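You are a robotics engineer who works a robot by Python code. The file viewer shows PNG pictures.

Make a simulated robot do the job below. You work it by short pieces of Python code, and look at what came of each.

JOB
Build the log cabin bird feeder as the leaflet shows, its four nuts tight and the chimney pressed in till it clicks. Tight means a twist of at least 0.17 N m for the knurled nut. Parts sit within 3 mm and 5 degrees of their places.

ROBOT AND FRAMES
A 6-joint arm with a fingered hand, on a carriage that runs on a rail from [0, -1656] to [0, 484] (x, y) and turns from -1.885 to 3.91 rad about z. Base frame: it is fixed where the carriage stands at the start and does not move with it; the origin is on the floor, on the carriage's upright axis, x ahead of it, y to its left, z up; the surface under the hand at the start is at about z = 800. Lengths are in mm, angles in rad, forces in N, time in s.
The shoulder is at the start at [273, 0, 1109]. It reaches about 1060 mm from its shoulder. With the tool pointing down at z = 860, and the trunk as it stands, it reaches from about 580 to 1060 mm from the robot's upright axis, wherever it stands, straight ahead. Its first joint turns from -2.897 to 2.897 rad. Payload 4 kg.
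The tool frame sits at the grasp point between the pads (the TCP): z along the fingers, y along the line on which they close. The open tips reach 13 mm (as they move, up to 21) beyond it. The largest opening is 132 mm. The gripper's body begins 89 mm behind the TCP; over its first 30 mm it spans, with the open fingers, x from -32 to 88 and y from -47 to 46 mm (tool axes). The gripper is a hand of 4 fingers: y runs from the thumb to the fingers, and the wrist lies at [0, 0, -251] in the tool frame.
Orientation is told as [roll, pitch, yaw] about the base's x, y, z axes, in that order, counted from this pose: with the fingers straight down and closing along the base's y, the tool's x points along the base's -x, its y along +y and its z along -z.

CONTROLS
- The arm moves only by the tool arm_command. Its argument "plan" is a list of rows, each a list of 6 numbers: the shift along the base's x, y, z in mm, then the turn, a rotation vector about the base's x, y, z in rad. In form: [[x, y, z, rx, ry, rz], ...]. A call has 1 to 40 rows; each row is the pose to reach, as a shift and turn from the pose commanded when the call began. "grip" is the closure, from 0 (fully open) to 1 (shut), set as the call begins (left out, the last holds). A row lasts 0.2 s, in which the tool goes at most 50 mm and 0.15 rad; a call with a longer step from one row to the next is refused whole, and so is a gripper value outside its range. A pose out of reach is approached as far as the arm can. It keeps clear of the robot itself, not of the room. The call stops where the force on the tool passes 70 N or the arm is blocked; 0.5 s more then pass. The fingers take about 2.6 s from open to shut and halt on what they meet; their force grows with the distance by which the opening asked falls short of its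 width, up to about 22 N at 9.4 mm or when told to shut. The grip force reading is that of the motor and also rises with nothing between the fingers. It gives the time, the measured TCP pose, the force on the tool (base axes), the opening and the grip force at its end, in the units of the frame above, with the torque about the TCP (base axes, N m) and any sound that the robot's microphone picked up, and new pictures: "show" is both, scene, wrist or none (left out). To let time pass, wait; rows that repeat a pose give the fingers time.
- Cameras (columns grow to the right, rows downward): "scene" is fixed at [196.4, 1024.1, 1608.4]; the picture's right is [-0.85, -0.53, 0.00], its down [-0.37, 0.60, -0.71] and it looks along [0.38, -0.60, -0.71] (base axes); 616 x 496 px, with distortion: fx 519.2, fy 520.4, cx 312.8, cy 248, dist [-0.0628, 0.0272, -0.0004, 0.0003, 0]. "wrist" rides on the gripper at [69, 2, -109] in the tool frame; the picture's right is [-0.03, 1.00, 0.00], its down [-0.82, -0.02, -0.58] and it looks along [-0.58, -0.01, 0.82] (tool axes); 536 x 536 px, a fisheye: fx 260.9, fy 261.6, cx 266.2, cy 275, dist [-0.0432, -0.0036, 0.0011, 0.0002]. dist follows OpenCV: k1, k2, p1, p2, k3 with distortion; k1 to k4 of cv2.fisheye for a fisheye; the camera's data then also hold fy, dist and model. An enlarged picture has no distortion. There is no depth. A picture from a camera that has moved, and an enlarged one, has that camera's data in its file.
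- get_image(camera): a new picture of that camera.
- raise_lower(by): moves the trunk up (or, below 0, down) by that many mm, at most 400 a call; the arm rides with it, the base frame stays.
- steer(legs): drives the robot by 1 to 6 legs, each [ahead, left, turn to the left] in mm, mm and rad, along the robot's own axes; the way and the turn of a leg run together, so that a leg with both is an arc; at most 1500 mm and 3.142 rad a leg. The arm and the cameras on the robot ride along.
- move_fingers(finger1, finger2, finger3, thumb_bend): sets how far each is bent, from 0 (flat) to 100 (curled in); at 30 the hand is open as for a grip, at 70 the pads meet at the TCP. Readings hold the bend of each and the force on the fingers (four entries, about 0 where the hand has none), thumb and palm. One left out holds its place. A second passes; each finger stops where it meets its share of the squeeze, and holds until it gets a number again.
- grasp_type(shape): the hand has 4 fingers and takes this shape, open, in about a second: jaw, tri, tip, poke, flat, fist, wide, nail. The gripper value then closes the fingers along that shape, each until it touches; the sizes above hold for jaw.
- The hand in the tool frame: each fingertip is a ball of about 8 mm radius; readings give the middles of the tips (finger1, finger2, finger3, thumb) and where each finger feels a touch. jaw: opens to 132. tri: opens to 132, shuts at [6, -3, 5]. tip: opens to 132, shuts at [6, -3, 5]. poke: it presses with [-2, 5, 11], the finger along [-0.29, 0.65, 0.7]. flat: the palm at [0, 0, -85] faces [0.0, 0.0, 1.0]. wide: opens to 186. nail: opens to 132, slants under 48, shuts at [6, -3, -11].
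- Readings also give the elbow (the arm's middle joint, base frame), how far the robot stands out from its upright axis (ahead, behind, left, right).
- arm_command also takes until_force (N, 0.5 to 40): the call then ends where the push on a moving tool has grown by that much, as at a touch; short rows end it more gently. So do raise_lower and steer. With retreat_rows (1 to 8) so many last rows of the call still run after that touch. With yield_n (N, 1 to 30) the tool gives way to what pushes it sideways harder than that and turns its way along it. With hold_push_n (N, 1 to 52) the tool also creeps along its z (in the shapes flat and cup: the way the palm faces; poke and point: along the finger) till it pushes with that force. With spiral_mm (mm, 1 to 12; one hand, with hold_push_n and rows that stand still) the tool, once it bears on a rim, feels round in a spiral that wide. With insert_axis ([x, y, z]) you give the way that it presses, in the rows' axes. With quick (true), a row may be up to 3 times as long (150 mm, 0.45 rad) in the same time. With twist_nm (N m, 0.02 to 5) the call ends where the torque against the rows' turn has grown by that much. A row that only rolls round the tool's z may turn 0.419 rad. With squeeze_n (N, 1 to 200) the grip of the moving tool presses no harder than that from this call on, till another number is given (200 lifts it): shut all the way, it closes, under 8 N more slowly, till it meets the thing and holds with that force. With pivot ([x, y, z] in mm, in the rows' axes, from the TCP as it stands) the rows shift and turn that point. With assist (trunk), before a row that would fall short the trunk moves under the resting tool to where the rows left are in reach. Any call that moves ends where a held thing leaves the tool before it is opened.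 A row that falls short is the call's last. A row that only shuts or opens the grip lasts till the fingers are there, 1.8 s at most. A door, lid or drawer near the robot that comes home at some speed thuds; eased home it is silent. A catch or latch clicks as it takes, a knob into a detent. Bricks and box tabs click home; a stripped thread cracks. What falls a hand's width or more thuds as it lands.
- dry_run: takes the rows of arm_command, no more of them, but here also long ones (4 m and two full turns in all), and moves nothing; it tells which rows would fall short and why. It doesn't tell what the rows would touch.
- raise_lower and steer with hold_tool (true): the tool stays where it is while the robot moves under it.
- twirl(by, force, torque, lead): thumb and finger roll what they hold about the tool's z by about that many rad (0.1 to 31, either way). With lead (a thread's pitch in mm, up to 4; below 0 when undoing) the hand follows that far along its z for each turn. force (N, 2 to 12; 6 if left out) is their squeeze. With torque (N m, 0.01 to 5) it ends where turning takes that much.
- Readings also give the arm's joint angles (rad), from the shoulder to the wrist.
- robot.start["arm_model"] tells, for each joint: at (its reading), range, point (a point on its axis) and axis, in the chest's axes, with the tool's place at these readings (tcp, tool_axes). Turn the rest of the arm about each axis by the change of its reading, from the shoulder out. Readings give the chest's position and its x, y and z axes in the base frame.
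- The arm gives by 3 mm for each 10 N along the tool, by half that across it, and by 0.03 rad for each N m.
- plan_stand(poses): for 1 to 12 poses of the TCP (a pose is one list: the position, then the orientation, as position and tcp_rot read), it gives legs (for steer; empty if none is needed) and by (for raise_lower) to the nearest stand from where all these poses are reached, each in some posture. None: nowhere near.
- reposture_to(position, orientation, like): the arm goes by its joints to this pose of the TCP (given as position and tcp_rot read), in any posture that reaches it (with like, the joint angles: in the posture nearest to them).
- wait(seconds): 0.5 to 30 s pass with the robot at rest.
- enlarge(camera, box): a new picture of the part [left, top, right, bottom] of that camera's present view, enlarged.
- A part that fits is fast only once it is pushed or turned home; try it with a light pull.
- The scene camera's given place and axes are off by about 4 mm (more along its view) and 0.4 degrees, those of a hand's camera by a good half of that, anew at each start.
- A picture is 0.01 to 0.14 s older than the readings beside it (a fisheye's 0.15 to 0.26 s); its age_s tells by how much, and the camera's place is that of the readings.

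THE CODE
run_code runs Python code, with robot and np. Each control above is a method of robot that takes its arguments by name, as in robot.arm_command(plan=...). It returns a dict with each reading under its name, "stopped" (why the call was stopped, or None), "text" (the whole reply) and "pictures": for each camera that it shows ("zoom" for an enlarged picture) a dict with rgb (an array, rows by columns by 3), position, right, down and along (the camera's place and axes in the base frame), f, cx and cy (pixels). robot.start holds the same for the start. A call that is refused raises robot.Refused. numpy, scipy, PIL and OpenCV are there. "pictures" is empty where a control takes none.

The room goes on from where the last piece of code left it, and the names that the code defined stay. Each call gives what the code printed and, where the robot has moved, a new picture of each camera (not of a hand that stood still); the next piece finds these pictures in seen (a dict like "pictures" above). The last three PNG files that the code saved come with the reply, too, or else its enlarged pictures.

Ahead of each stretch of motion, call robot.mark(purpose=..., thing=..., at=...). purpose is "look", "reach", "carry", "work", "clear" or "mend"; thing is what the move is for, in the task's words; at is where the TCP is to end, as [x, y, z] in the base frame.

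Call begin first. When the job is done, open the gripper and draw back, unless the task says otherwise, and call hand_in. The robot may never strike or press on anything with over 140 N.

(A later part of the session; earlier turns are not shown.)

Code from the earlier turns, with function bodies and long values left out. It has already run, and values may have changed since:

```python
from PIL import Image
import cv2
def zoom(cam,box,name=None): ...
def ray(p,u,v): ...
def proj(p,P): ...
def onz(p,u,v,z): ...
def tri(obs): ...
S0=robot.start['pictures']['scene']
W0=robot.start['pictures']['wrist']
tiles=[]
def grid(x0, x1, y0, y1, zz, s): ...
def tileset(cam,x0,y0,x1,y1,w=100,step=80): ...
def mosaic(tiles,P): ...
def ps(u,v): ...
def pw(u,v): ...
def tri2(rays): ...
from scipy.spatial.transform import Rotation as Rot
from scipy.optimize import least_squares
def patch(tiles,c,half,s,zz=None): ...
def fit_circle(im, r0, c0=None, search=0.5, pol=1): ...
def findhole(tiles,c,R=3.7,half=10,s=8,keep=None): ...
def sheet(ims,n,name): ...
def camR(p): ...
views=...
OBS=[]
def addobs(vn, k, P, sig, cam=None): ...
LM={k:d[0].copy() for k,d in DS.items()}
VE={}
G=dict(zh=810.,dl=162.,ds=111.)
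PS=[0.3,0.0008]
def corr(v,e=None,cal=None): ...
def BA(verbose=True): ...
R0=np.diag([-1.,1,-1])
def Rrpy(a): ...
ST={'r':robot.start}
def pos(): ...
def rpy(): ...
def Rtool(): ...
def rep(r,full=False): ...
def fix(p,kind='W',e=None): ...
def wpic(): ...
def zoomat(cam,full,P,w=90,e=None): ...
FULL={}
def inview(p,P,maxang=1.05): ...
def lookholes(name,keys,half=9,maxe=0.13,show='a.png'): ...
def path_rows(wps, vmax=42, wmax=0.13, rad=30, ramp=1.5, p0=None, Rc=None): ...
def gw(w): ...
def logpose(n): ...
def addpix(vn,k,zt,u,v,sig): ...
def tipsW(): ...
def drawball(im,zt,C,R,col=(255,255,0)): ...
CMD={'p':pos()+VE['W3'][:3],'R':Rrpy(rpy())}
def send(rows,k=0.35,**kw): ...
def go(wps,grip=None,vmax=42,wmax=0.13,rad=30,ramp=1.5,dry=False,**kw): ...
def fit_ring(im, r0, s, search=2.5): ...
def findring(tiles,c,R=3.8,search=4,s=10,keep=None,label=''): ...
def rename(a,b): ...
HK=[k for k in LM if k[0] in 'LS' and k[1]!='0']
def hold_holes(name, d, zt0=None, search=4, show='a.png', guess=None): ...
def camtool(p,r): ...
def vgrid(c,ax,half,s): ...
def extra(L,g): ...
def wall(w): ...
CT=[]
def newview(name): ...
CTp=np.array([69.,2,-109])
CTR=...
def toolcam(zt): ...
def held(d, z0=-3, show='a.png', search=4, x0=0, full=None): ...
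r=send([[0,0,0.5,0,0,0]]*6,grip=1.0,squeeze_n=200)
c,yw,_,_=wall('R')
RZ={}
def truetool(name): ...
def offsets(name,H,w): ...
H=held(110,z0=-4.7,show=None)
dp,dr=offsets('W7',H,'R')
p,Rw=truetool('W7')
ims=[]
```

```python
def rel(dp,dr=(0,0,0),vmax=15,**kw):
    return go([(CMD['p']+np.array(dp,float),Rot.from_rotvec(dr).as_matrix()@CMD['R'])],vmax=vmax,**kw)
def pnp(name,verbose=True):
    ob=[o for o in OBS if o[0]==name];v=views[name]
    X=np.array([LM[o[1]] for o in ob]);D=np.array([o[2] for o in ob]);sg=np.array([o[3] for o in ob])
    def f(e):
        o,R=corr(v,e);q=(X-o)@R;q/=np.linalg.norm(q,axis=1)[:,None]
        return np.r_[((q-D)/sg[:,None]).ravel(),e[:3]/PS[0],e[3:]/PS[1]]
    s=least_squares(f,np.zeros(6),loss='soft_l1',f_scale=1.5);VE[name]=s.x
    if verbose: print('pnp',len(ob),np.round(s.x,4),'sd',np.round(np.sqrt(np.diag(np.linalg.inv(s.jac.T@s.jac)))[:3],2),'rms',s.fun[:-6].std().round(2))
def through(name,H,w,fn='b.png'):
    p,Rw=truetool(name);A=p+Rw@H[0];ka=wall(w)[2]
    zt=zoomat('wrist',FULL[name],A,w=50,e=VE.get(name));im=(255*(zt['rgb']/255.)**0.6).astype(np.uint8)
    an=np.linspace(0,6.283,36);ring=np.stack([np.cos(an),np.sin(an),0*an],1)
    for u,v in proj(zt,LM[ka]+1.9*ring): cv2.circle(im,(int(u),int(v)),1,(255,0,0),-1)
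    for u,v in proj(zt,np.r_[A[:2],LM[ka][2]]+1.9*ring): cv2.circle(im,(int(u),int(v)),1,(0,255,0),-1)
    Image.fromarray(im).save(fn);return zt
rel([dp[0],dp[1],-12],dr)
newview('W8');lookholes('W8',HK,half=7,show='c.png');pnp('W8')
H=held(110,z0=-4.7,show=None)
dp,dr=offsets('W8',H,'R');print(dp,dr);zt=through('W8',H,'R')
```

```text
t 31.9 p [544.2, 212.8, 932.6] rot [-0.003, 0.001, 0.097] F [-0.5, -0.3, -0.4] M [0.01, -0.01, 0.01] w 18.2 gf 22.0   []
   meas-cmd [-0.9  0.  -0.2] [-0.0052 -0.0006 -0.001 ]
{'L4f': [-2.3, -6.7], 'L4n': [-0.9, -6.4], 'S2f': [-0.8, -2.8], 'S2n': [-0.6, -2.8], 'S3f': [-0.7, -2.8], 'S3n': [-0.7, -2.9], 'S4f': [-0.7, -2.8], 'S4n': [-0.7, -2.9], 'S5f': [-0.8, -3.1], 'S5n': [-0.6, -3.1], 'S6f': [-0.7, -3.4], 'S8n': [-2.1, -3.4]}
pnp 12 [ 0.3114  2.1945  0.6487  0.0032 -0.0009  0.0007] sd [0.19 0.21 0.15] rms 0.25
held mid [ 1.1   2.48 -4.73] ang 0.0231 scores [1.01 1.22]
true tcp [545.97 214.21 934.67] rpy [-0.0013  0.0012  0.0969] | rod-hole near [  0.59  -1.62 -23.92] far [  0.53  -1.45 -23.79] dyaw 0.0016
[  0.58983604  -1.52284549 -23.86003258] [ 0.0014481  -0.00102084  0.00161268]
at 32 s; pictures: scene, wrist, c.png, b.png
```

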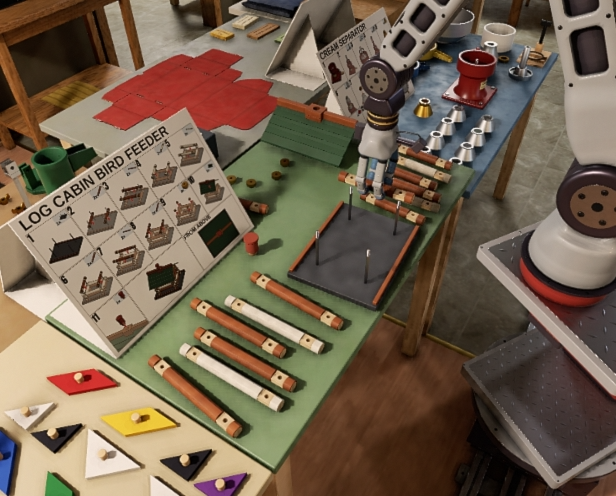

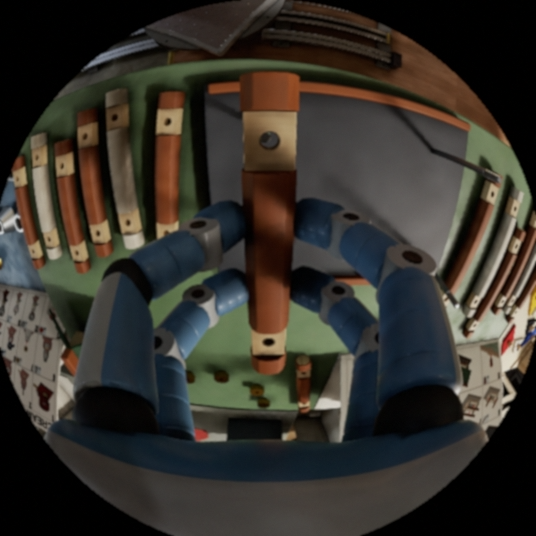

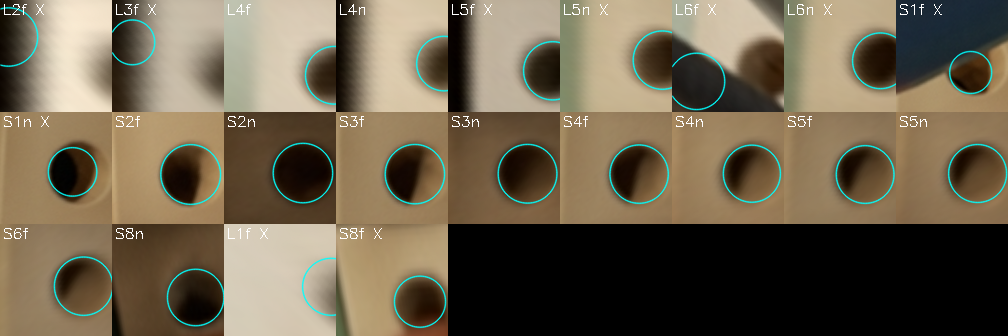

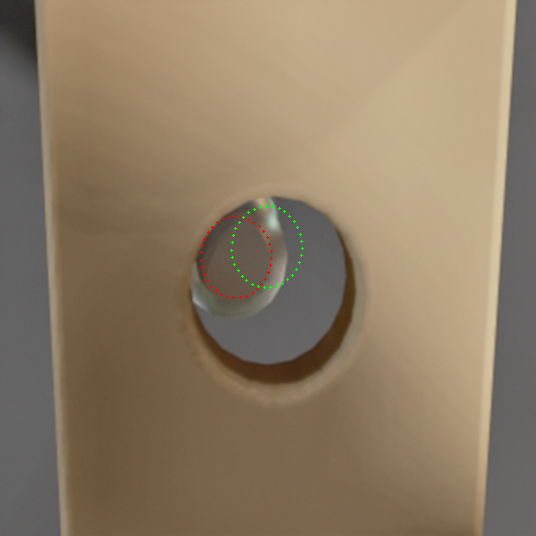

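```python
def locate(name,keys=None,show=None):
    keys=keys or HK
    p=FULL[name];Z={}
    for k in keys:
        if not inview(p,LM[k],1.1): continue
        try: Z[k]=zoomat('wrist',p,LM[k])
        except Exception as ex: continue
    VE[name]=np.zeros(6)
    for it in range(2):
        ims=[];OBS[:]=[o for o in OBS if o[0]!=name];o_,R_=corr(views[name],VE[name])
        for k,zt in Z.items():
            zt=dict(zt);zt.update(position=o_,right=R_[:,0],down=R_[:,1],along=R_[:,2])
            P,r_,e=findhole([zt],LM[k],half=11 if it==0 else 7,keep=ims)
            im=ims[-1];c=im.reshape(-1,3).mean(0);dist=np.linalg.norm(P-o_)
            ok=e<0.12 and 3.4<r_<4.1 and c[0]>c[2]*1.15 and (it==0 or np.linalg.norm(P-LM[k])<1.0+dist/400)
            cv2.putText(im,k+('' if ok else ' X'),(2,14),0,0.5,(255,255,255),1)
            if ok: addobs(name,k,P,max(0.0005,0.1/dist),cam=zt)
        if sum(o[0]==name for o in OBS)<1: print('no landmarks');break
        pnp(name,it==1)
    if show and ims: sheet(ims,9,show)
rel([dp[0],dp[1],-8],dr,vmax=6)
newview('W9');locate('W9')
H=held(110,z0=-4.7,show=None)
dp,dr=offsets('W9',H,'R');print(dp,dr);zt=through('W9',H,'R')
```

```text
t 32.9 p [545.8, 211.8, 924.0] rot [-0.003, 0.001, 0.097] F [-0.1, 0.1, 0.4] M [0.01, 0.0, 0.0] w 18.2 gf 21.6   []
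   meas-cmd [ 0.4  0.5 -0.7] [-0.0048  0.0006 -0.0023]
pnp 15 [-0.1407 -0.7131  0.188   0.0005  0.0016  0.0006] sd [0.13 0.18 0.09] rms 0.24
held mid [ 1.05  2.46 -4.69] ang 0.0227 scores [1.   1.22]
true tcp [546.79 211.25 926.95] rpy [-0.0033  0.0007  0.0961] | rod-hole near [ -0.28   1.32 -16.14] far [ -0.34   1.55 -16.06] dyaw 0.0021
[ -0.28269662   1.45470002 -16.10753428] [ 0.00335287 -0.0004161   0.00208904]
at 33 s; pictures: scene, wrist, b.png
```

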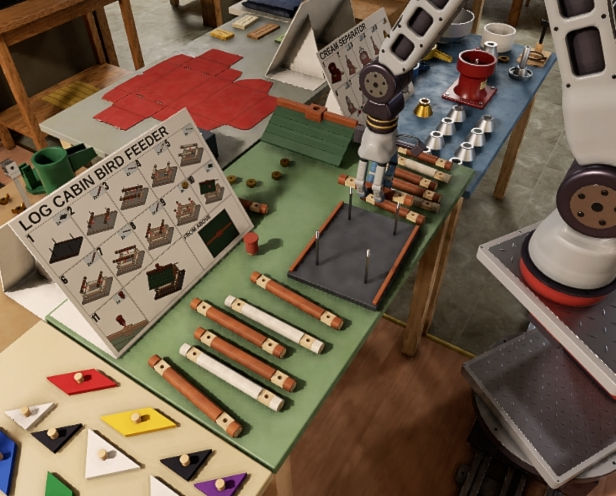

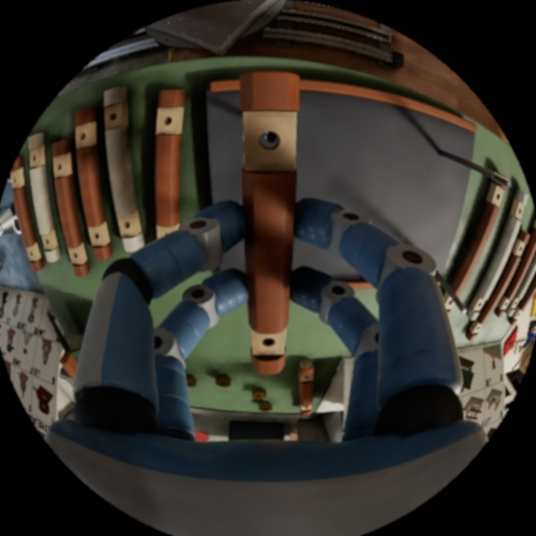

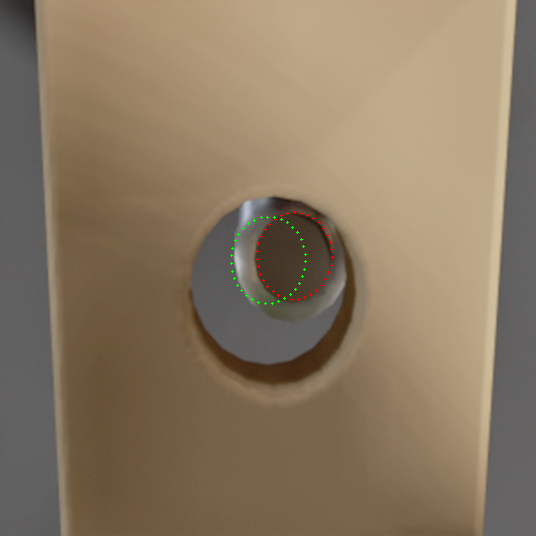

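```python
rows=[[-0.2,0.9,-d,0,0,0] for d in (1.5,3.5,5.5,7.5,10,13,17,21)]
r=send(rows+[rows[-1]]*2,until_force=5);print(r.get('mean force'),r['joint angles'])
newview('W10');locate('W10')
H2=held(110,z0=-4.7,show='a.png')
dp,dr=offsets('W10',H,'R');zt=through('W10',H,'R')
```

```text
t 35.1 p [545.9, 212.8, 904.9] rot [-0.003, 0.001, 0.097] F [-1.3, -0.6, 0.0] M [0.02, 0.0, 0.01] w 18.3 gf 22.0   []
   meas-cmd [0.6 0.5 1.4] [-0.0031  0.0004 -0.0015]
[0.13, 0.39, -0.24] [1.063, 0.419, 0.0, 2.292, -0.01, 0.431, -1.703]
pnp 14 [ 1.1718  0.2531  1.0373  0.0018 -0.0012  0.0004] sd [0.14 0.15 0.09] rms 0.28
held mid [ 0.94  2.05 -4.22] ang 0.0307 scores [1.05 0.79]
true tcp [546.82 212.17 905.3 ] rpy [-0.0035  0.0006  0.0959] | rod-hole near [-0.3   0.39  5.52] far [-0.36  0.63  5.59] dyaw 0.0023
at 35 s; pictures: scene, wrist, a.png, b.png
```

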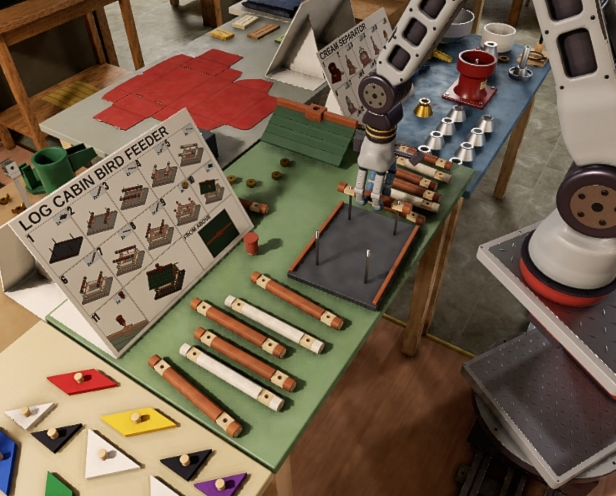

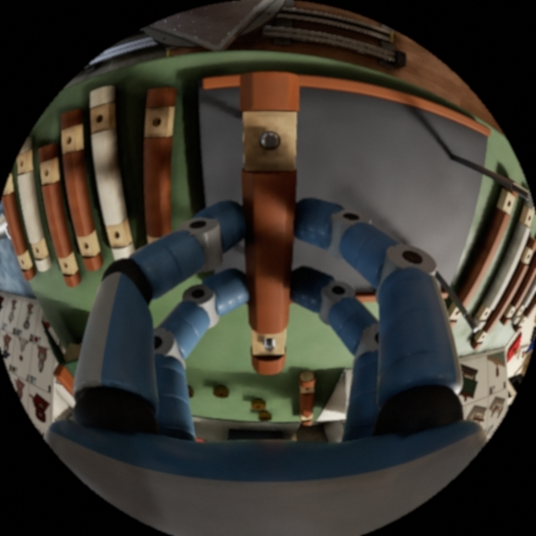

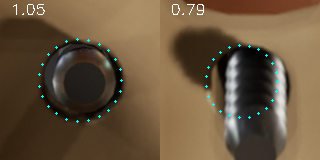

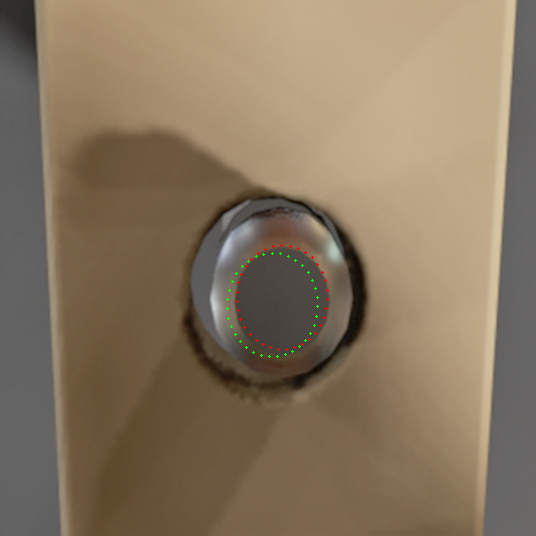

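```python
def slide(dist,slow=8,dx=0,dy=0,f=4,step=5):
    d=list(np.arange(step,dist-slow,step))+list(np.arange(dist-slow,dist+0.1,1.6))
    return send([[dx,dy,-a,0,0,0] for a in d],until_force=f)
r=slide(905.3-826,slow=12,dx=-0.2,dy=0.3);print(r['text'])
newview('W11');locate('W11');print(truetool('W11')[0])
z1=zoomat('scene',S0,pos()+[0,0,30],w=110);Image.fromarray(z1['rgb']).save('b.png')
```

```text
t 39.6 p [544.2, 212.2, 830.4] rot [-0.003, 0.001, 0.097] F [-0.5, 0.3, -0.3] M [-0.01, -0.06, -0.01] w 17.9 gf 22.0 STOP stopped in row 20: the force on the tool changed by as much as was asked; the commanded pose now lies on the row's line, as far along as the tool got []
   meas-cmd [-1.1 -0.6  4.9] [-0.002   0.0003 -0.001 ]
time: 39.6
position: [544.2, 212.2, 830.4]
tcp_rot: [-0.003, 0.001, 0.097]
wrist_force: [-0.5, 0.3, -0.3]
moment: [-0.01, -0.06, -0.01]
grip_width: 17.9
grip_force: 22.0
shape: jaw
bend: [65.0, 65.0, 66.0, 65.0]
finger forces: [20.8, 20.2, 19.0, 0.0, 22.1, 0.0]
fingertips: [[18.0, 17.8, 5.2], [-17.6, 16.5, 4.0], [-18.5, -15.3, 4.9], [19.0, -14.6, 4.4]]
touch: [[18.7, 13.3, 5.1], [-18.4, 11.4, 4.5], [-19.0, -10.6, 4.2], [17.6, -9.4, 4.8]]
joint angles: [1.061, 0.599, 0.0, 2.299, -0.017, 0.244, -1.696]
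elbow: [417.1, 220.2, 1436.1]
joints allow a turn about the tool's z of: [4.712, -1.222]
trunk travel left (down, up): [-425.0, 203.0]
robot x, y, heading: [-5.2, 2.5, 1.015]
stands out: [676.0, 1672.0, 487.0, 1104.0]
chest position: [143.9, 231.1, 1108.8]
chest axes: [[0.5269, 0.85, 0.0], [-0.85, 0.5269, 0.0], [0.0, 0.0, 1.0]]
stopped in row 20: the force on the tool changed by as much as was asked; the commanded pose now lies on the row's line, as far along as the tool got
pnp 5 [ 0.8003 -0.0723 -0.7284  0.0002 -0.0011  0.0001] sd [0.21 0.18 0.25] rms 0.32
[546.20883166 212.45164503 831.67505554]
at 40 s; pictures: scene, wrist, b.png
```

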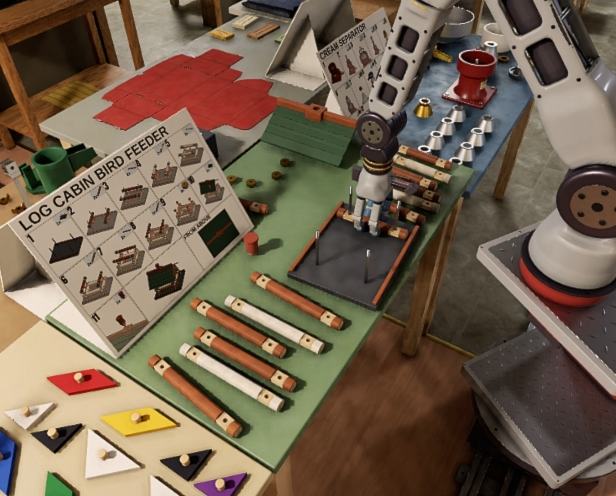

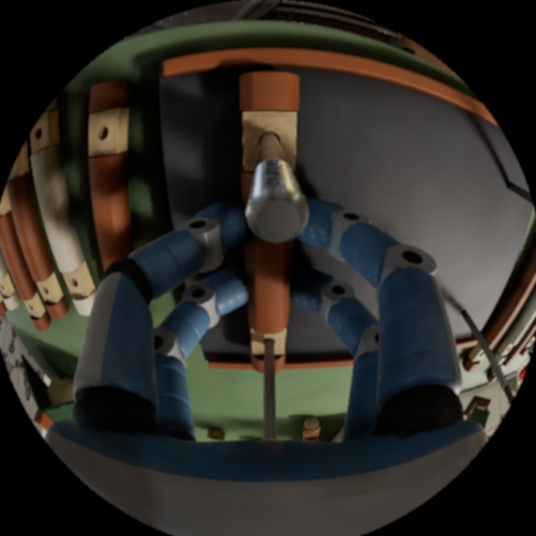

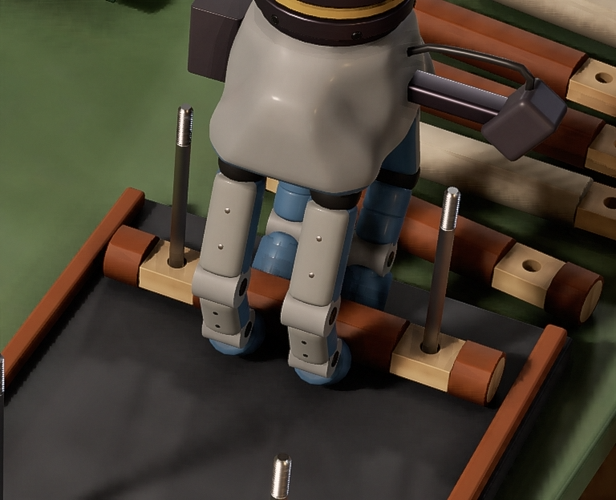

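```python
tc=toolcam(FULL['W11'])
def onx(u,v,x): d=ray(tc,u,v);return tc['position']+d*(x-tc['position'][0])/d[0]
for nm,pts in [('w45',[(377,219,28),(432,262,29),(166,228,28),(362,291,-8),(174,296,-8)]),('log',[(352,216,28),(413,256,29),(197,224,28),(339,290,-8),(199,293,-8)])]:
    print(nm,[np.round(onx(*p),1).tolist() for p in pts])
for n in ['S1','S2','S3','S4','S5','S6','S8','L1','L2','L3','L4','L5','L6']:
    c,yw=logpose(n);print(n,np.round(c,1),round(yw,4))
def gap(n,m):
    c,yw=logpose(n);a,b=LM[m+'n'],LM[m+'f'];u=np.array([np.cos(yw),np.sin(yw),0]);nn=np.cross([0,0,1],(b-a)/np.linalg.norm(b-a))
    return [round(float((a-(c+s*u))@nn),1) for s in(-18,18)]
for n,m in [('S1','S2'),('S2','S3'),('S3','S4'),('S4','S5'),('S5','S6'),('L2','L3'),('L3','L4'),('L5','L4'),('L1','L2')]: print(n,m,gap(n,m))
```

```text
w45 [[28.0, 45.6, -15.5], [29.0, 51.8, -49.0], [28.0, -36.1, -20.1], [-8.0, 45.3, -15.5], [-8.0, -42.2, -16.2]]
log [[28.0, 35.4, -13.4], [29.0, 46.1, -45.6], [28.0, -24.0, -18.5], [-8.0, 34.2, -14.1], [-8.0, -30.2, -14.1]]
S1 [537.2 123.  819.6] -0.0625
S2 [524.8  73.7 819.6] 0.0464
S3 [536.7  32.1 819.6] 0.0017
S4 [562.6 -10.1 819.6] -0.0392
S5 [543.1 -58.4 819.6] -0.0661
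S6 [ 561.6 -111.   819.6] -0.0329
S8 [865.5 301.8 819.6] 0.1951
L1 [610.8 745.5 819.6] -0.1255
L2 [579.4 683.8 819.6] -0.0012
L3 [581.3 642.2 819.6] 0.0015
L4 [634.8 593.5 819.6] -0.0189
L5 [581.4 550.2 819.6] 0.0009
L6 [577.5 478.7 819.6] -0.0644
S1 S2 [-50.7, -46.8]
S2 S3 [-40.8, -42.4]
S3 S4 [-40.4, -41.9]
S4 S5 [-48.9, -49.9]
S5 S6 [-52.6, -51.4]
L2 L3 [-41.6, -41.5]
L3 L4 [-47.3, -48.1]
L5 L4 [44.6, 43.9]
L1 L2 [-64.0, -59.6]
at 40 s; pictures: none, as the robot has not moved
```

```python
print(np.mean([c_[0] for c_ in CT],0),np.std([c_[0] for c_ in CT],0))
BIAS=np.array([1.3,0.1,1.5])
CMD['p']=np.array([546.5,212.35,831.6]);CMD['R']=Rrpy([-0.003,0.0006,0.096])
def send(rows,**kw):
    rows=np.array(rows,float);r=robot.arm_command(plan=rows.tolist(),**kw);rep(r)
    m=pos()+BIAS;Rm=Rrpy(rpy());last=rows[-1]
    txt=r['text']
    if r['stopped'] and 'measured one' in r['stopped'] or 'hold_push_n' in kw or 'yield_n' in kw or 'a touch in row' in txt:
        CMD['p']=m;CMD['R']=Rm;return r
    if r['stopped']:
        A=np.vstack([np.zeros(6),rows]);t=np.linspace(0,len(rows),len(rows)*50+1)
        Q=np.stack([np.interp(t,np.arange(len(A)),A[:,j]) for j in range(6)],1)
        mr=Rot.from_matrix(Rm@CMD['R'].T).as_rotvec()
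        last=Q[(np.linalg.norm(CMD['p']+Q[:,:3]-m,axis=1)**2+np.linalg.norm(Q[:,3:]-mr,axis=1)**2*1e4).argmin()]
    pp=CMD['p']+last[:3];Rp=Rot.from_rotvec(last[3:]).as_matrix()@CMD['R']
    dp=m-pp;dr=Rot.from_matrix(Rm@Rp.T).as_rotvec()
    CMD['p']=pp;CMD['R']=Rp
    if np.abs(dp).max()>3.5 or np.abs(dr).max()>0.015: print('   !! large meas-cmd',np.round(dp,1),np.round(dr,4))
    return r
NV=[12]
def see(keys=None,k=0.6,show=None,kr=0.3):
    name='W%d'%NV[0];NV[0]+=1
    newview(name);locate(name,keys,show);p,Rw=truetool(name)
    dp=p-CMD['p'];dr=Rot.from_matrix(Rw@R0.T@CMD['R'].T).as_rotvec()
    print(name,'true',np.round(p,2),'true-cmd',np.round(dp,2),np.round(dr,4))
    CMD['p']=CMD['p']+k*dp;CMD['R']=Rot.from_rotvec(kr*dr).as_matrix()@CMD['R']
    return name
def gone(n): HK[:]=[k for k in HK if k[:2]!=n]
gone('S7')
def release(w=32):
    return send([[0,0,0,0,0,0]]*2,grip=gw(w))
robot.mark(purpose='clear',thing='short brown log',at=[546,212,875])
release(30);print(ST['r']['fingertips'])
c,yw=logpose('S1');p=CMD['p']
robot.mark(purpose='reach',thing='short brown log',at=[c[0],c[1],816])
go([([p[0],p[1],885],None),([c[0]+2,c[1]-1,885],yw+0.015),([c[0]+2,c[1]-1,838],None)],vmax=30,rad=25)
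print(ST['r']['fingertips'])
n=see();held(110,z0=truetool(n)[0][2]-G['zh'],show=None)
```

```text
[  68.33308652    1.87230814 -110.00820551] [0.66924977 0.5734199  1.55083754]
t 41.0 p [544.2, 212.2, 830.3] rot [-0.003, 0.001, 0.097] F [-0.5, 0.2, 1.6] M [0.0, 0.01, -0.04] w 31.9 gf 0.2   []
[[18.6, 24.9, 4.9], [-17.7, 22.6, 4.8], [-18.3, -23.0, 4.9], [18.8, -23.3, 4.2]]
t 43.1 p [537.3, 122.1, 836.8] rot [0.007, 0.003, -0.041] F [0.3, 0.4, 0.1] M [0.0, -0.02, 0.01] w 31.5 gf 0.0   []
[[17.9, 22.9, 5.0], [-17.7, 22.6, 4.8], [-18.3, -23.0, 4.9], [18.8, -23.3, 4.2]]
pnp 9 [ 0.0113  0.1135  1.0014  0.0019 -0.001   0.0003] sd [0.15 0.12 0.16] rms 0.37
W12 true [538.93 121.84 838.26] true-cmd [-0.31 -0.19  0.26] [ 0.0079 -0.0014  0.008 ]
held mid [ 1.87  0.93 18.66] ang 0.0221 scores [1.5  1.05]
at 43 s; pictures: scene, wrist, 446_zoom.png, 448_zoom.png, 449_zoom.png
```

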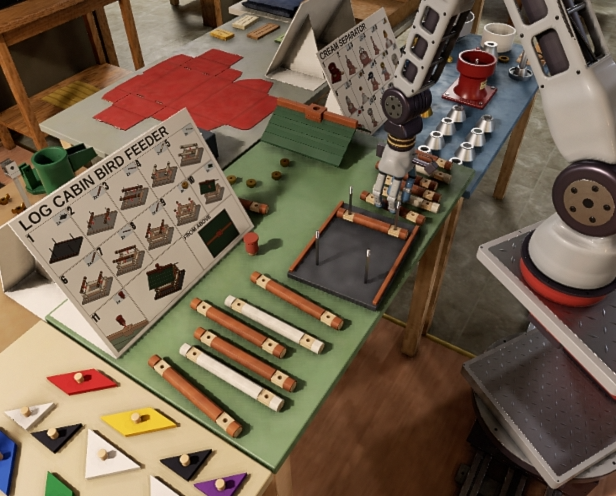

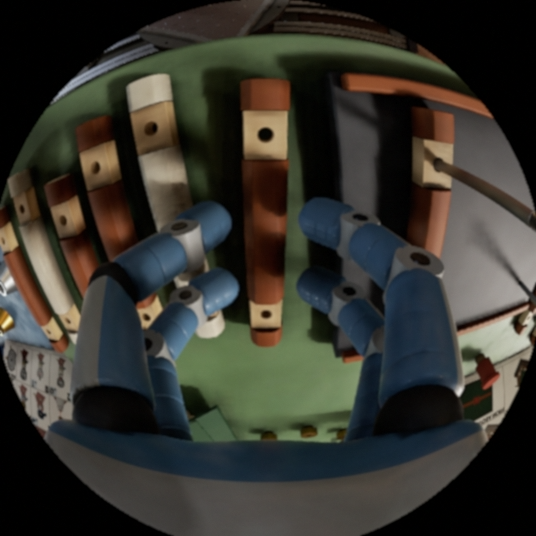

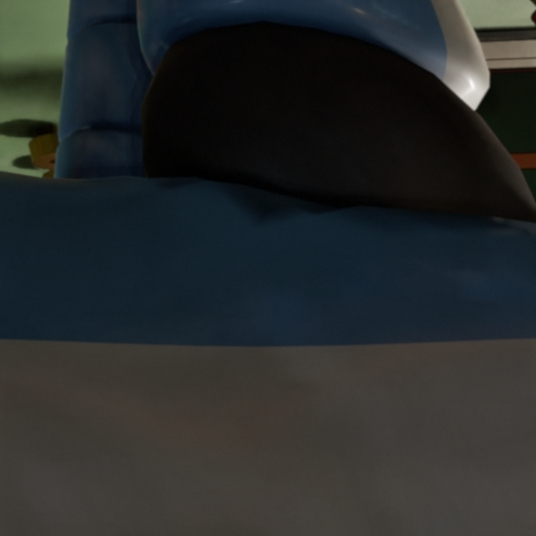

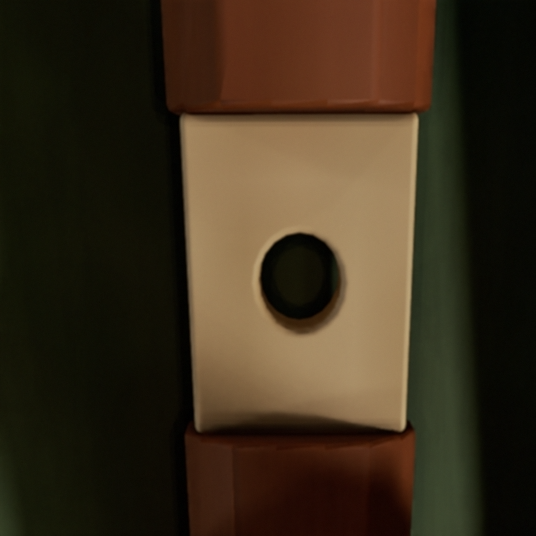

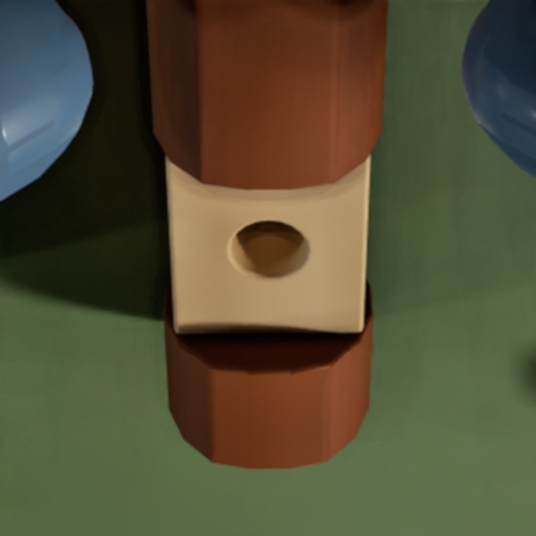

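```python
def clean(): Image.fromarray(np.zeros((8,8,3),np.uint8)).save('n.png')
def down(zt,dx=0,dy=0,slow=8,f=3,step=5,**kw):
    dist=CMD['p'][2]-zt
    n1=max(0,int(np.ceil((dist-slow)/step)));n2=int(np.ceil(min(slow,dist)/2))
    d=list(np.linspace(0,max(0,dist-slow),n1+1)[1:])+list(np.linspace(max(0,dist-slow),dist,n2+1)[1:])
    return send([[dx,dy,-a,0,0,0] for a in d],until_force=f,**kw)
r=down(816,grip=gw(25),f=4);print(r['fingertips'],r['finger forces'],r.get('touch'))
n=see();held(110,z0=truetool(n)[0][2]-G['zh'],show=None)
z1=zoomat('scene',S0,pos()+[0,0,10],w=70);Image.fromarray(z1['rgb']).save('b.png')
```

```text
t 45.2 p [537.9, 122.2, 817.5] rot [0.006, 0.0, -0.038] F [-0.1, -0.1, 0.7] M [0.01, -0.03, -0.01] w 24.5 gf 0.1 STOP stopped in row 7: the force on the tool changed by as much as was asked; the commanded pose now lies on the row's line, as far along as the tool got []
[[17.8, 20.7, 4.1], [-18.1, 20.0, 5.1], [-18.2, -20.4, 5.6], [19.1, -21.7, 4.7]] [0.1, 0.1, 0.5, 0.1, 0.1, 0.1] [None, None, [-18.5, -41.2, -3.2], None]
pnp 7 [-0.1896  0.4838 -1.3224  0.001   0.0001 -0.0011] sd [0.15 0.19 0.19] rms 2.2
W13 true [539.56 122.32 818.01] true-cmd [ 0.51  0.41 -0.99] [ 0.0024 -0.0004  0.0047]
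held mid [ 2.41  0.68 -1.69] ang 0.0092 scores [1.48 1.03]
at 45 s; pictures: scene, wrist, b.png
```

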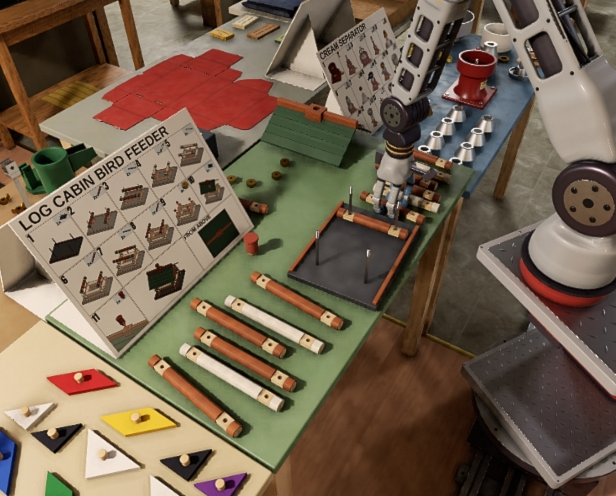

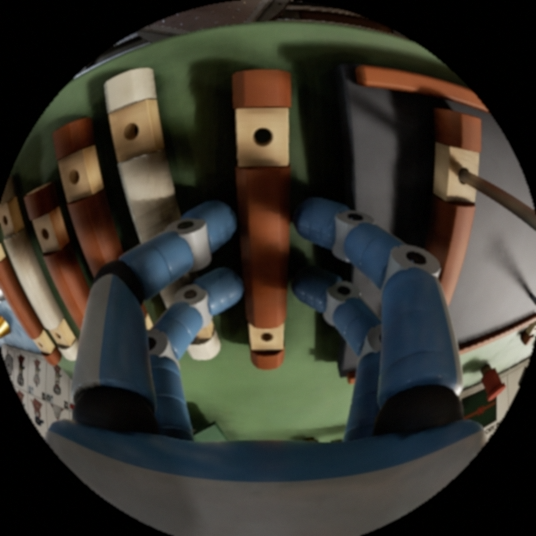

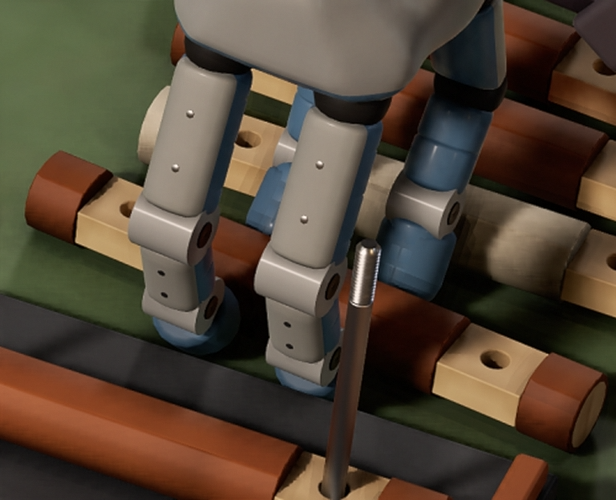

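```python
def close(dz=-1.0,n=5,dxy=(0,0)):
    r=send([[dxy[0],dxy[1],dz,0,0,0]]*n,grip=1.0,squeeze_n=200);print(r['fingertips'],r['finger forces'],r.get('touch'));return r
r=close(-1.2)
H=held(110,z0=-3,x0=2)
```

```text
t 46.4 p [537.0, 123.4, 816.3] rot [0.005, 0.0, -0.042] F [-0.2, -0.1, -1.2] M [0.0, -0.04, 0.0] w 18.8 gf 22.1   []
[[17.8, 16.3, 4.6], [-17.8, 16.3, 3.1], [-18.8, -15.4, 4.2], [19.2, -14.9, 5.2]] [21.1, 19.4, 18.7, 0.1, 21.8, 0.1] [[18.3, 11.6, 4.8], [-18.2, 10.9, 4.2], [-19.0, -11.5, 3.7], [19.6, -11.1, 5.2]]
held mid [ 1.64  1.56 -3.91] ang 0.0137 scores [1.45 1.06]
at 46 s; pictures: scene, wrist, a.png
```

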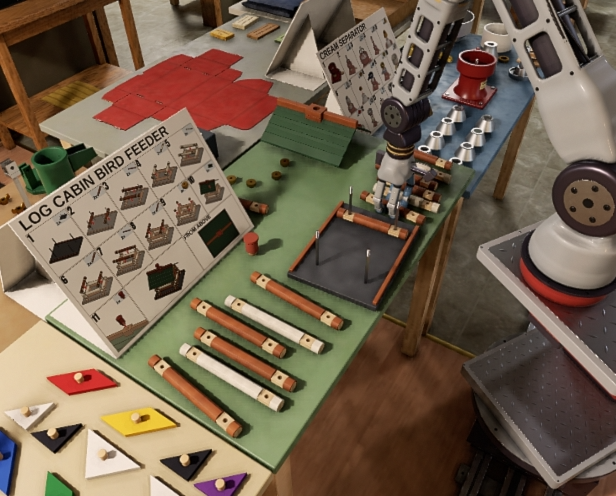

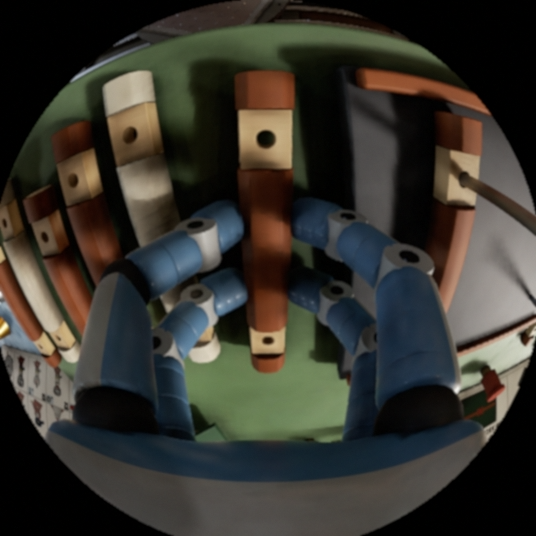

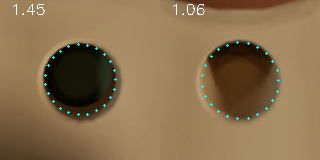

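```python
def wall(w):
    a,b={'R':('NR','FR'),'L':('NL','FL'),'F':('FL','FR'),'N':('NL','NR')}[w]
    A,B=LM['rod'+a+'_t'],LM['rod'+b+'_t'];return (A+B)/2,np.arctan2(B[1]-A[1],B[0]-A[0]),'rod'+a+'_t','rod'+b+'_t'
def target(H,w,above=19):
    c,yw,ka,kb=wall(w);d=R0@(H[1]-H[0]);y=yw-np.arctan2(d[1],d[0]);Rn=Rrpy([0,0,y])@R0
    return LM[ka]-Rn@H[0]+[0,0,above],y
LAYERZ=lambda k:831.5+11*k
gone('S1');gone('S2')
t,y=target(H,'L');p=CMD['p']
robot.mark(purpose='carry',thing='short brown log',at=[t[0],t[1],LAYERZ(0)])
go([([p[0],p[1],968],None),([t[0],t[1],968],y),(t,None)],rad=[32,25],vmax=36)
n=see();H=held(110,z0=H[0][2],x0=2,show=None);dp,dr=offsets(n,H,'L');zt=through(n,H,'L')
```

```text
t 49.7 p [532.4, 374.0, 929.4] rot [0.001, 0.008, 0.09] F [0.2, 0.1, 0.2] M [-0.02, 0.03, -0.01] w 18.8 gf 21.6   []
pnp 10 [ 1.2198  0.7618  1.7372 -0.0017 -0.0003  0.0015] sd [0.2  0.22 0.18] rms 0.21
W14 true [533.99 373.33 931.24] true-cmd [-0.89  0.26  0.58] [-0.0009  0.0057  0.0013]
held mid [ 1.77  1.44 -4.21] ang 0.0132 scores [0.9  1.25]
true tcp [533.99 373.33 931.24] rpy [-0.0004  0.0058  0.0907] | rod-hole near [  0.98  -0.04 -20.21] far [  1.01  -0.23 -19.58] dyaw -0.0017
at 50 s; pictures: scene, wrist, b.png
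```

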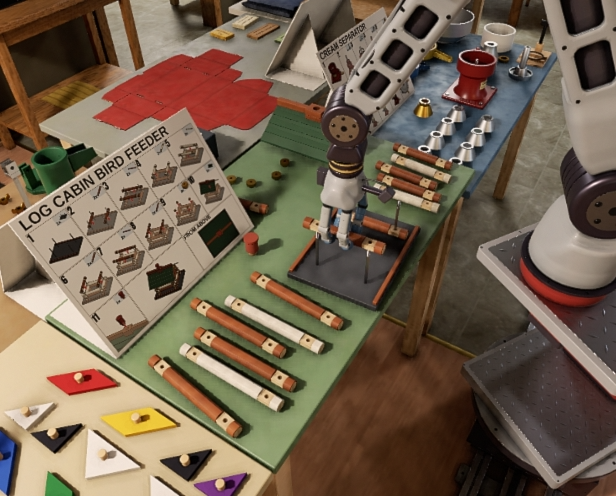

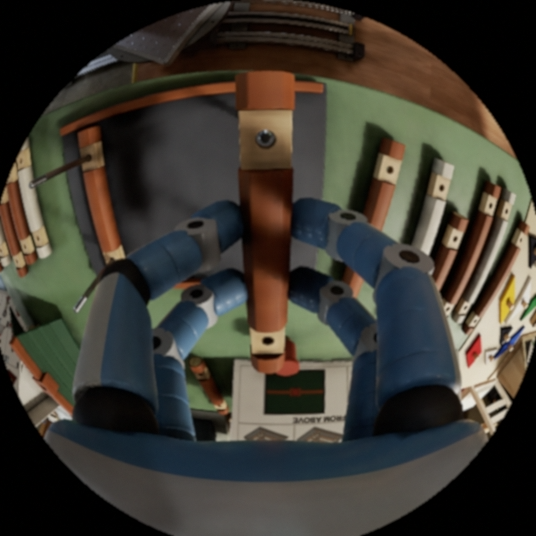

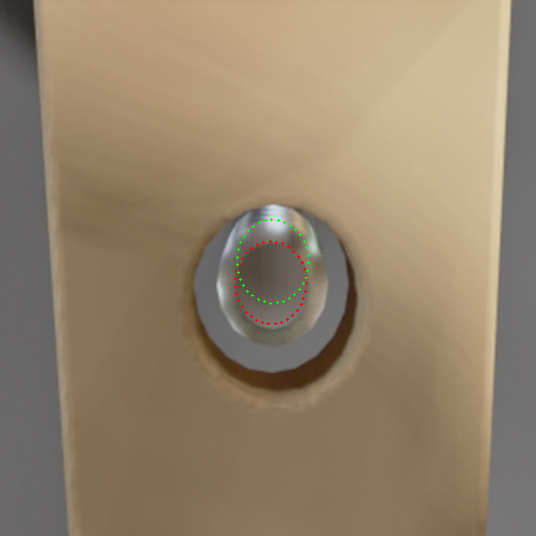

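```python
def thread(dp,H,layer,dyaw=0,g=0.75,f=4.5):
    zend=836.2+11*layer+H[0][2]   # TCP height with the notch plane at its place
    dist=CMD['p'][2]-zend
    d=[1.5,4,6.5,9,11.5,14.5,18]
    d=[a for a in d if a<dist-4]
    while d[-1]<dist-8: d.append(d[-1]+5)
    while d[-1]<dist+2.5: d.append(d[-1]+1.8)
    r=send([[g*dp[0],g*dp[1],-a,0,0,g*dyaw] for a in d],until_force=f)
    print('left to go',round(CMD['p'][2]-zend,1),r['finger forces']);return r
r=thread(dp,H,0)
z1=zoomat('scene',S0,pos()+[0,0,20],w=110);Image.fromarray(z1['rgb']).save('b.png')
def remeasure(n,search=6,keep=None):
    for e in 'nf':
        k=n+e;zt=zoomat('scene',S0,LM[k]);P,r_,sc=findring([zt],LM[k],search=search,keep=keep,label=k);print(k,np.round(P-LM[k],2),round(sc,2))
        yield k,P,zt
ims=[];RM=list(remeasure('S2',keep=ims))+list(remeasure('S3',keep=ims));sheet(ims,4,'a.png')
```

```text
t 55.7 p [534.0, 372.9, 830.7] rot [0.001, 0.005, 0.09] F [-0.4, -0.1, 0.6] M [0.01, -0.04, 0.0] w 18.8 gf 21.8 STOP stopped in row 27: the force on the tool changed by as much as was asked; the commanded pose now lies on the row's line, as far along as the tool got []
left to go 0.2 [22.5, 19.5, 19.7, 0.1, 22.2, 0.0]
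S2n [ 0.04 -0.63  0.  ] 1.05
S2f [-0.12 -0.63  0.  ] 0.98
S3n [0.   0.04 0.  ] 1.0
S3f [-0.04  0.08  0.  ] 0.96
at 56 s; pictures: scene, wrist, b.png, a.png
```

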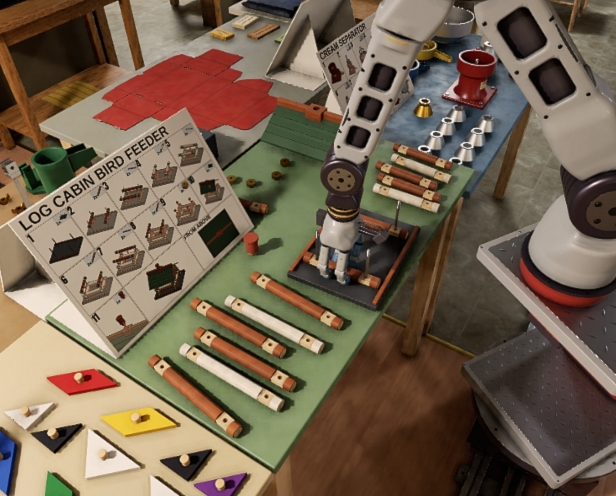

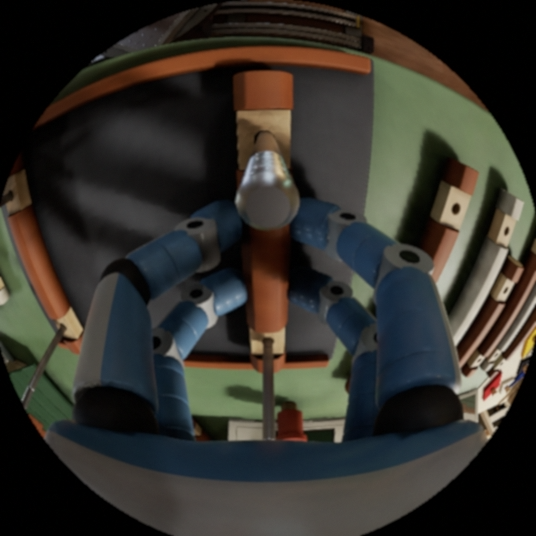

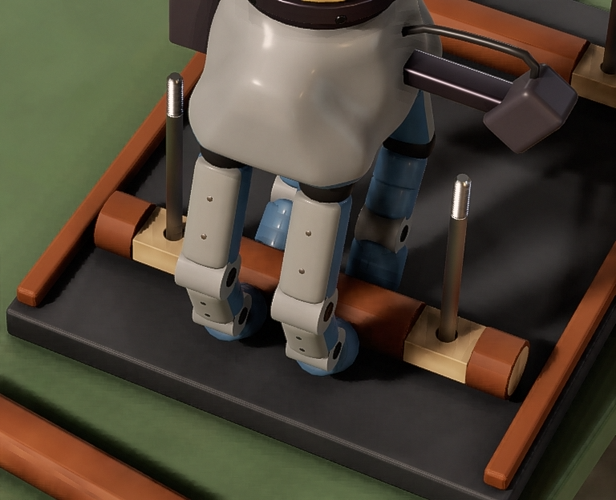

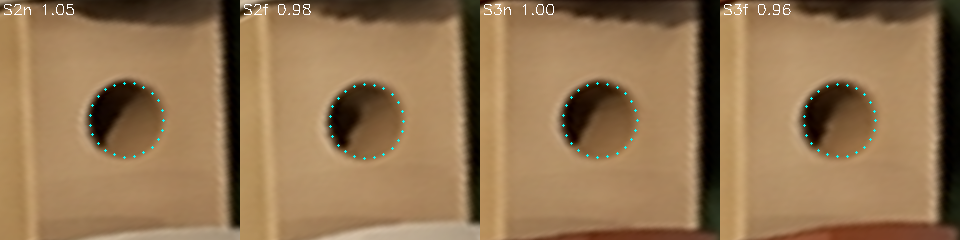

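```python
def moved(k,P):
    if any(o[1]==k for o in OBS):
        OBS[:]=[o for o in OBS if o[1]!=k]
    LM[k]=P.copy()
    if k not in HK: HK.append(k)
for k,P,zt in RM[:2]: moved(k,P)
ROD=['rodNL_t','rodFL_t','rodNR_t','rodFR_t']
ROD0={k:LM[k].copy() for k in ROD}
tilesF=[fix(t,'S') for t in tiles]
def rodcheck(show=None,search=5):
    s=12;out={};ims=[]
    for k in ROD:
        d=(ROD0[k]-fix(S0,'S')['position']);e=-d[:2]/abs(d[2]) # picture shift per mm of depth
        c0=ROD0[k]+np.r_[e*7,0];ref=patch(tilesF,c0,13,s).astype(np.float32)
        m=np.zeros(ref.shape[:2],np.uint8);f=lambda P:(int((c0[1]+13-P[1])*s),int((c0[0]+13-P[0])*s))
        cv2.line(m,f(ROD0[k]),f(ROD0[k]+np.r_[e*TL[0],0]),1,int(6.3*s))
        c1=c0+LM[k]-ROD0[k];zt=zoomat('scene',S0,c1,w=60);cur=patch([zt],c1,13+search,s).astype(np.float32)
        R=cv2.matchTemplate(cur.mean(-1),ref.mean(-1),cv2.TM_CCOEFF_NORMED,mask=m.astype(np.float32));R[~np.isfinite(R)]=0
        _,mx,_,(u,v)=cv2.minMaxLoc(R);out[k]=(np.array([search-v/s,search-u/s]),mx)
        im=cur.astype(np.uint8).copy();cv2.circle(im,(int((c1[1]+13+search-LM[k][1])*s),int((c1[0]+13+search-LM[k][0])*s)),int(1.9*s),(255,0,0),1);ims.append(im)
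    print('rods',{k[3:5]:(np.round(v[0],1).tolist(),round(v[1],2)) for k,v in out.items()})
    if show: sheet(ims,4,show)
    return out
TL=[12]
robot.mark(purpose='clear',thing='short brown log',at=[535,373,880])
release(30)
c,yw=logpose('L6');p=CMD['p']
robot.mark(purpose='reach',thing='long brown log',at=[c[0],c[1],816])
go([([p[0],p[1],885],None),([p[0]+5,p[1]+50,892],None),([c[0]+2,c[1]-0.8,885],yw),([c[0]+2,c[1]-0.8,838],None)],vmax=30,rad=22)
n=see();held(160,z0=truetool(n)[0][2]-G['zh'],x0=2,show=None);rodcheck('a.png');
```

```text
t 57.1 p [533.9, 372.8, 830.5] rot [0.002, 0.007, 0.091] F [-0.3, 0.0, -0.5] M [-0.02, -0.03, -0.01] w 30.7 gf 0.2   []
t 59.4 p [577.8, 477.7, 835.2] rot [0.0, -0.002, -0.062] F [-0.2, -0.4, -0.3] M [0.03, 0.02, 0.0] w 30.4 gf 0.0   []
pnp 5 [-0.168  -0.2812  0.351  -0.0004  0.0003 -0.0003] sd [0.19 0.17 0.17] rms 0.14
W15 true [579.12 477.79 836.71] true-cmd [-0.34 -0.13 -1.29] [-0.0015 -0.0022  0.0025]
held mid [ 1.65  0.92 17.39] ang 0.0026 scores [1.31 1.08]
rods {'NL': ([-0.1, 0.2], 0.97), 'FL': ([-0.1, 0.1], 0.99), 'NR': ([0.0, 0.1], 0.91), 'FR': ([-0.1, 0.1], 0.99)}
at 59 s; pictures: scene, wrist, a.png
```

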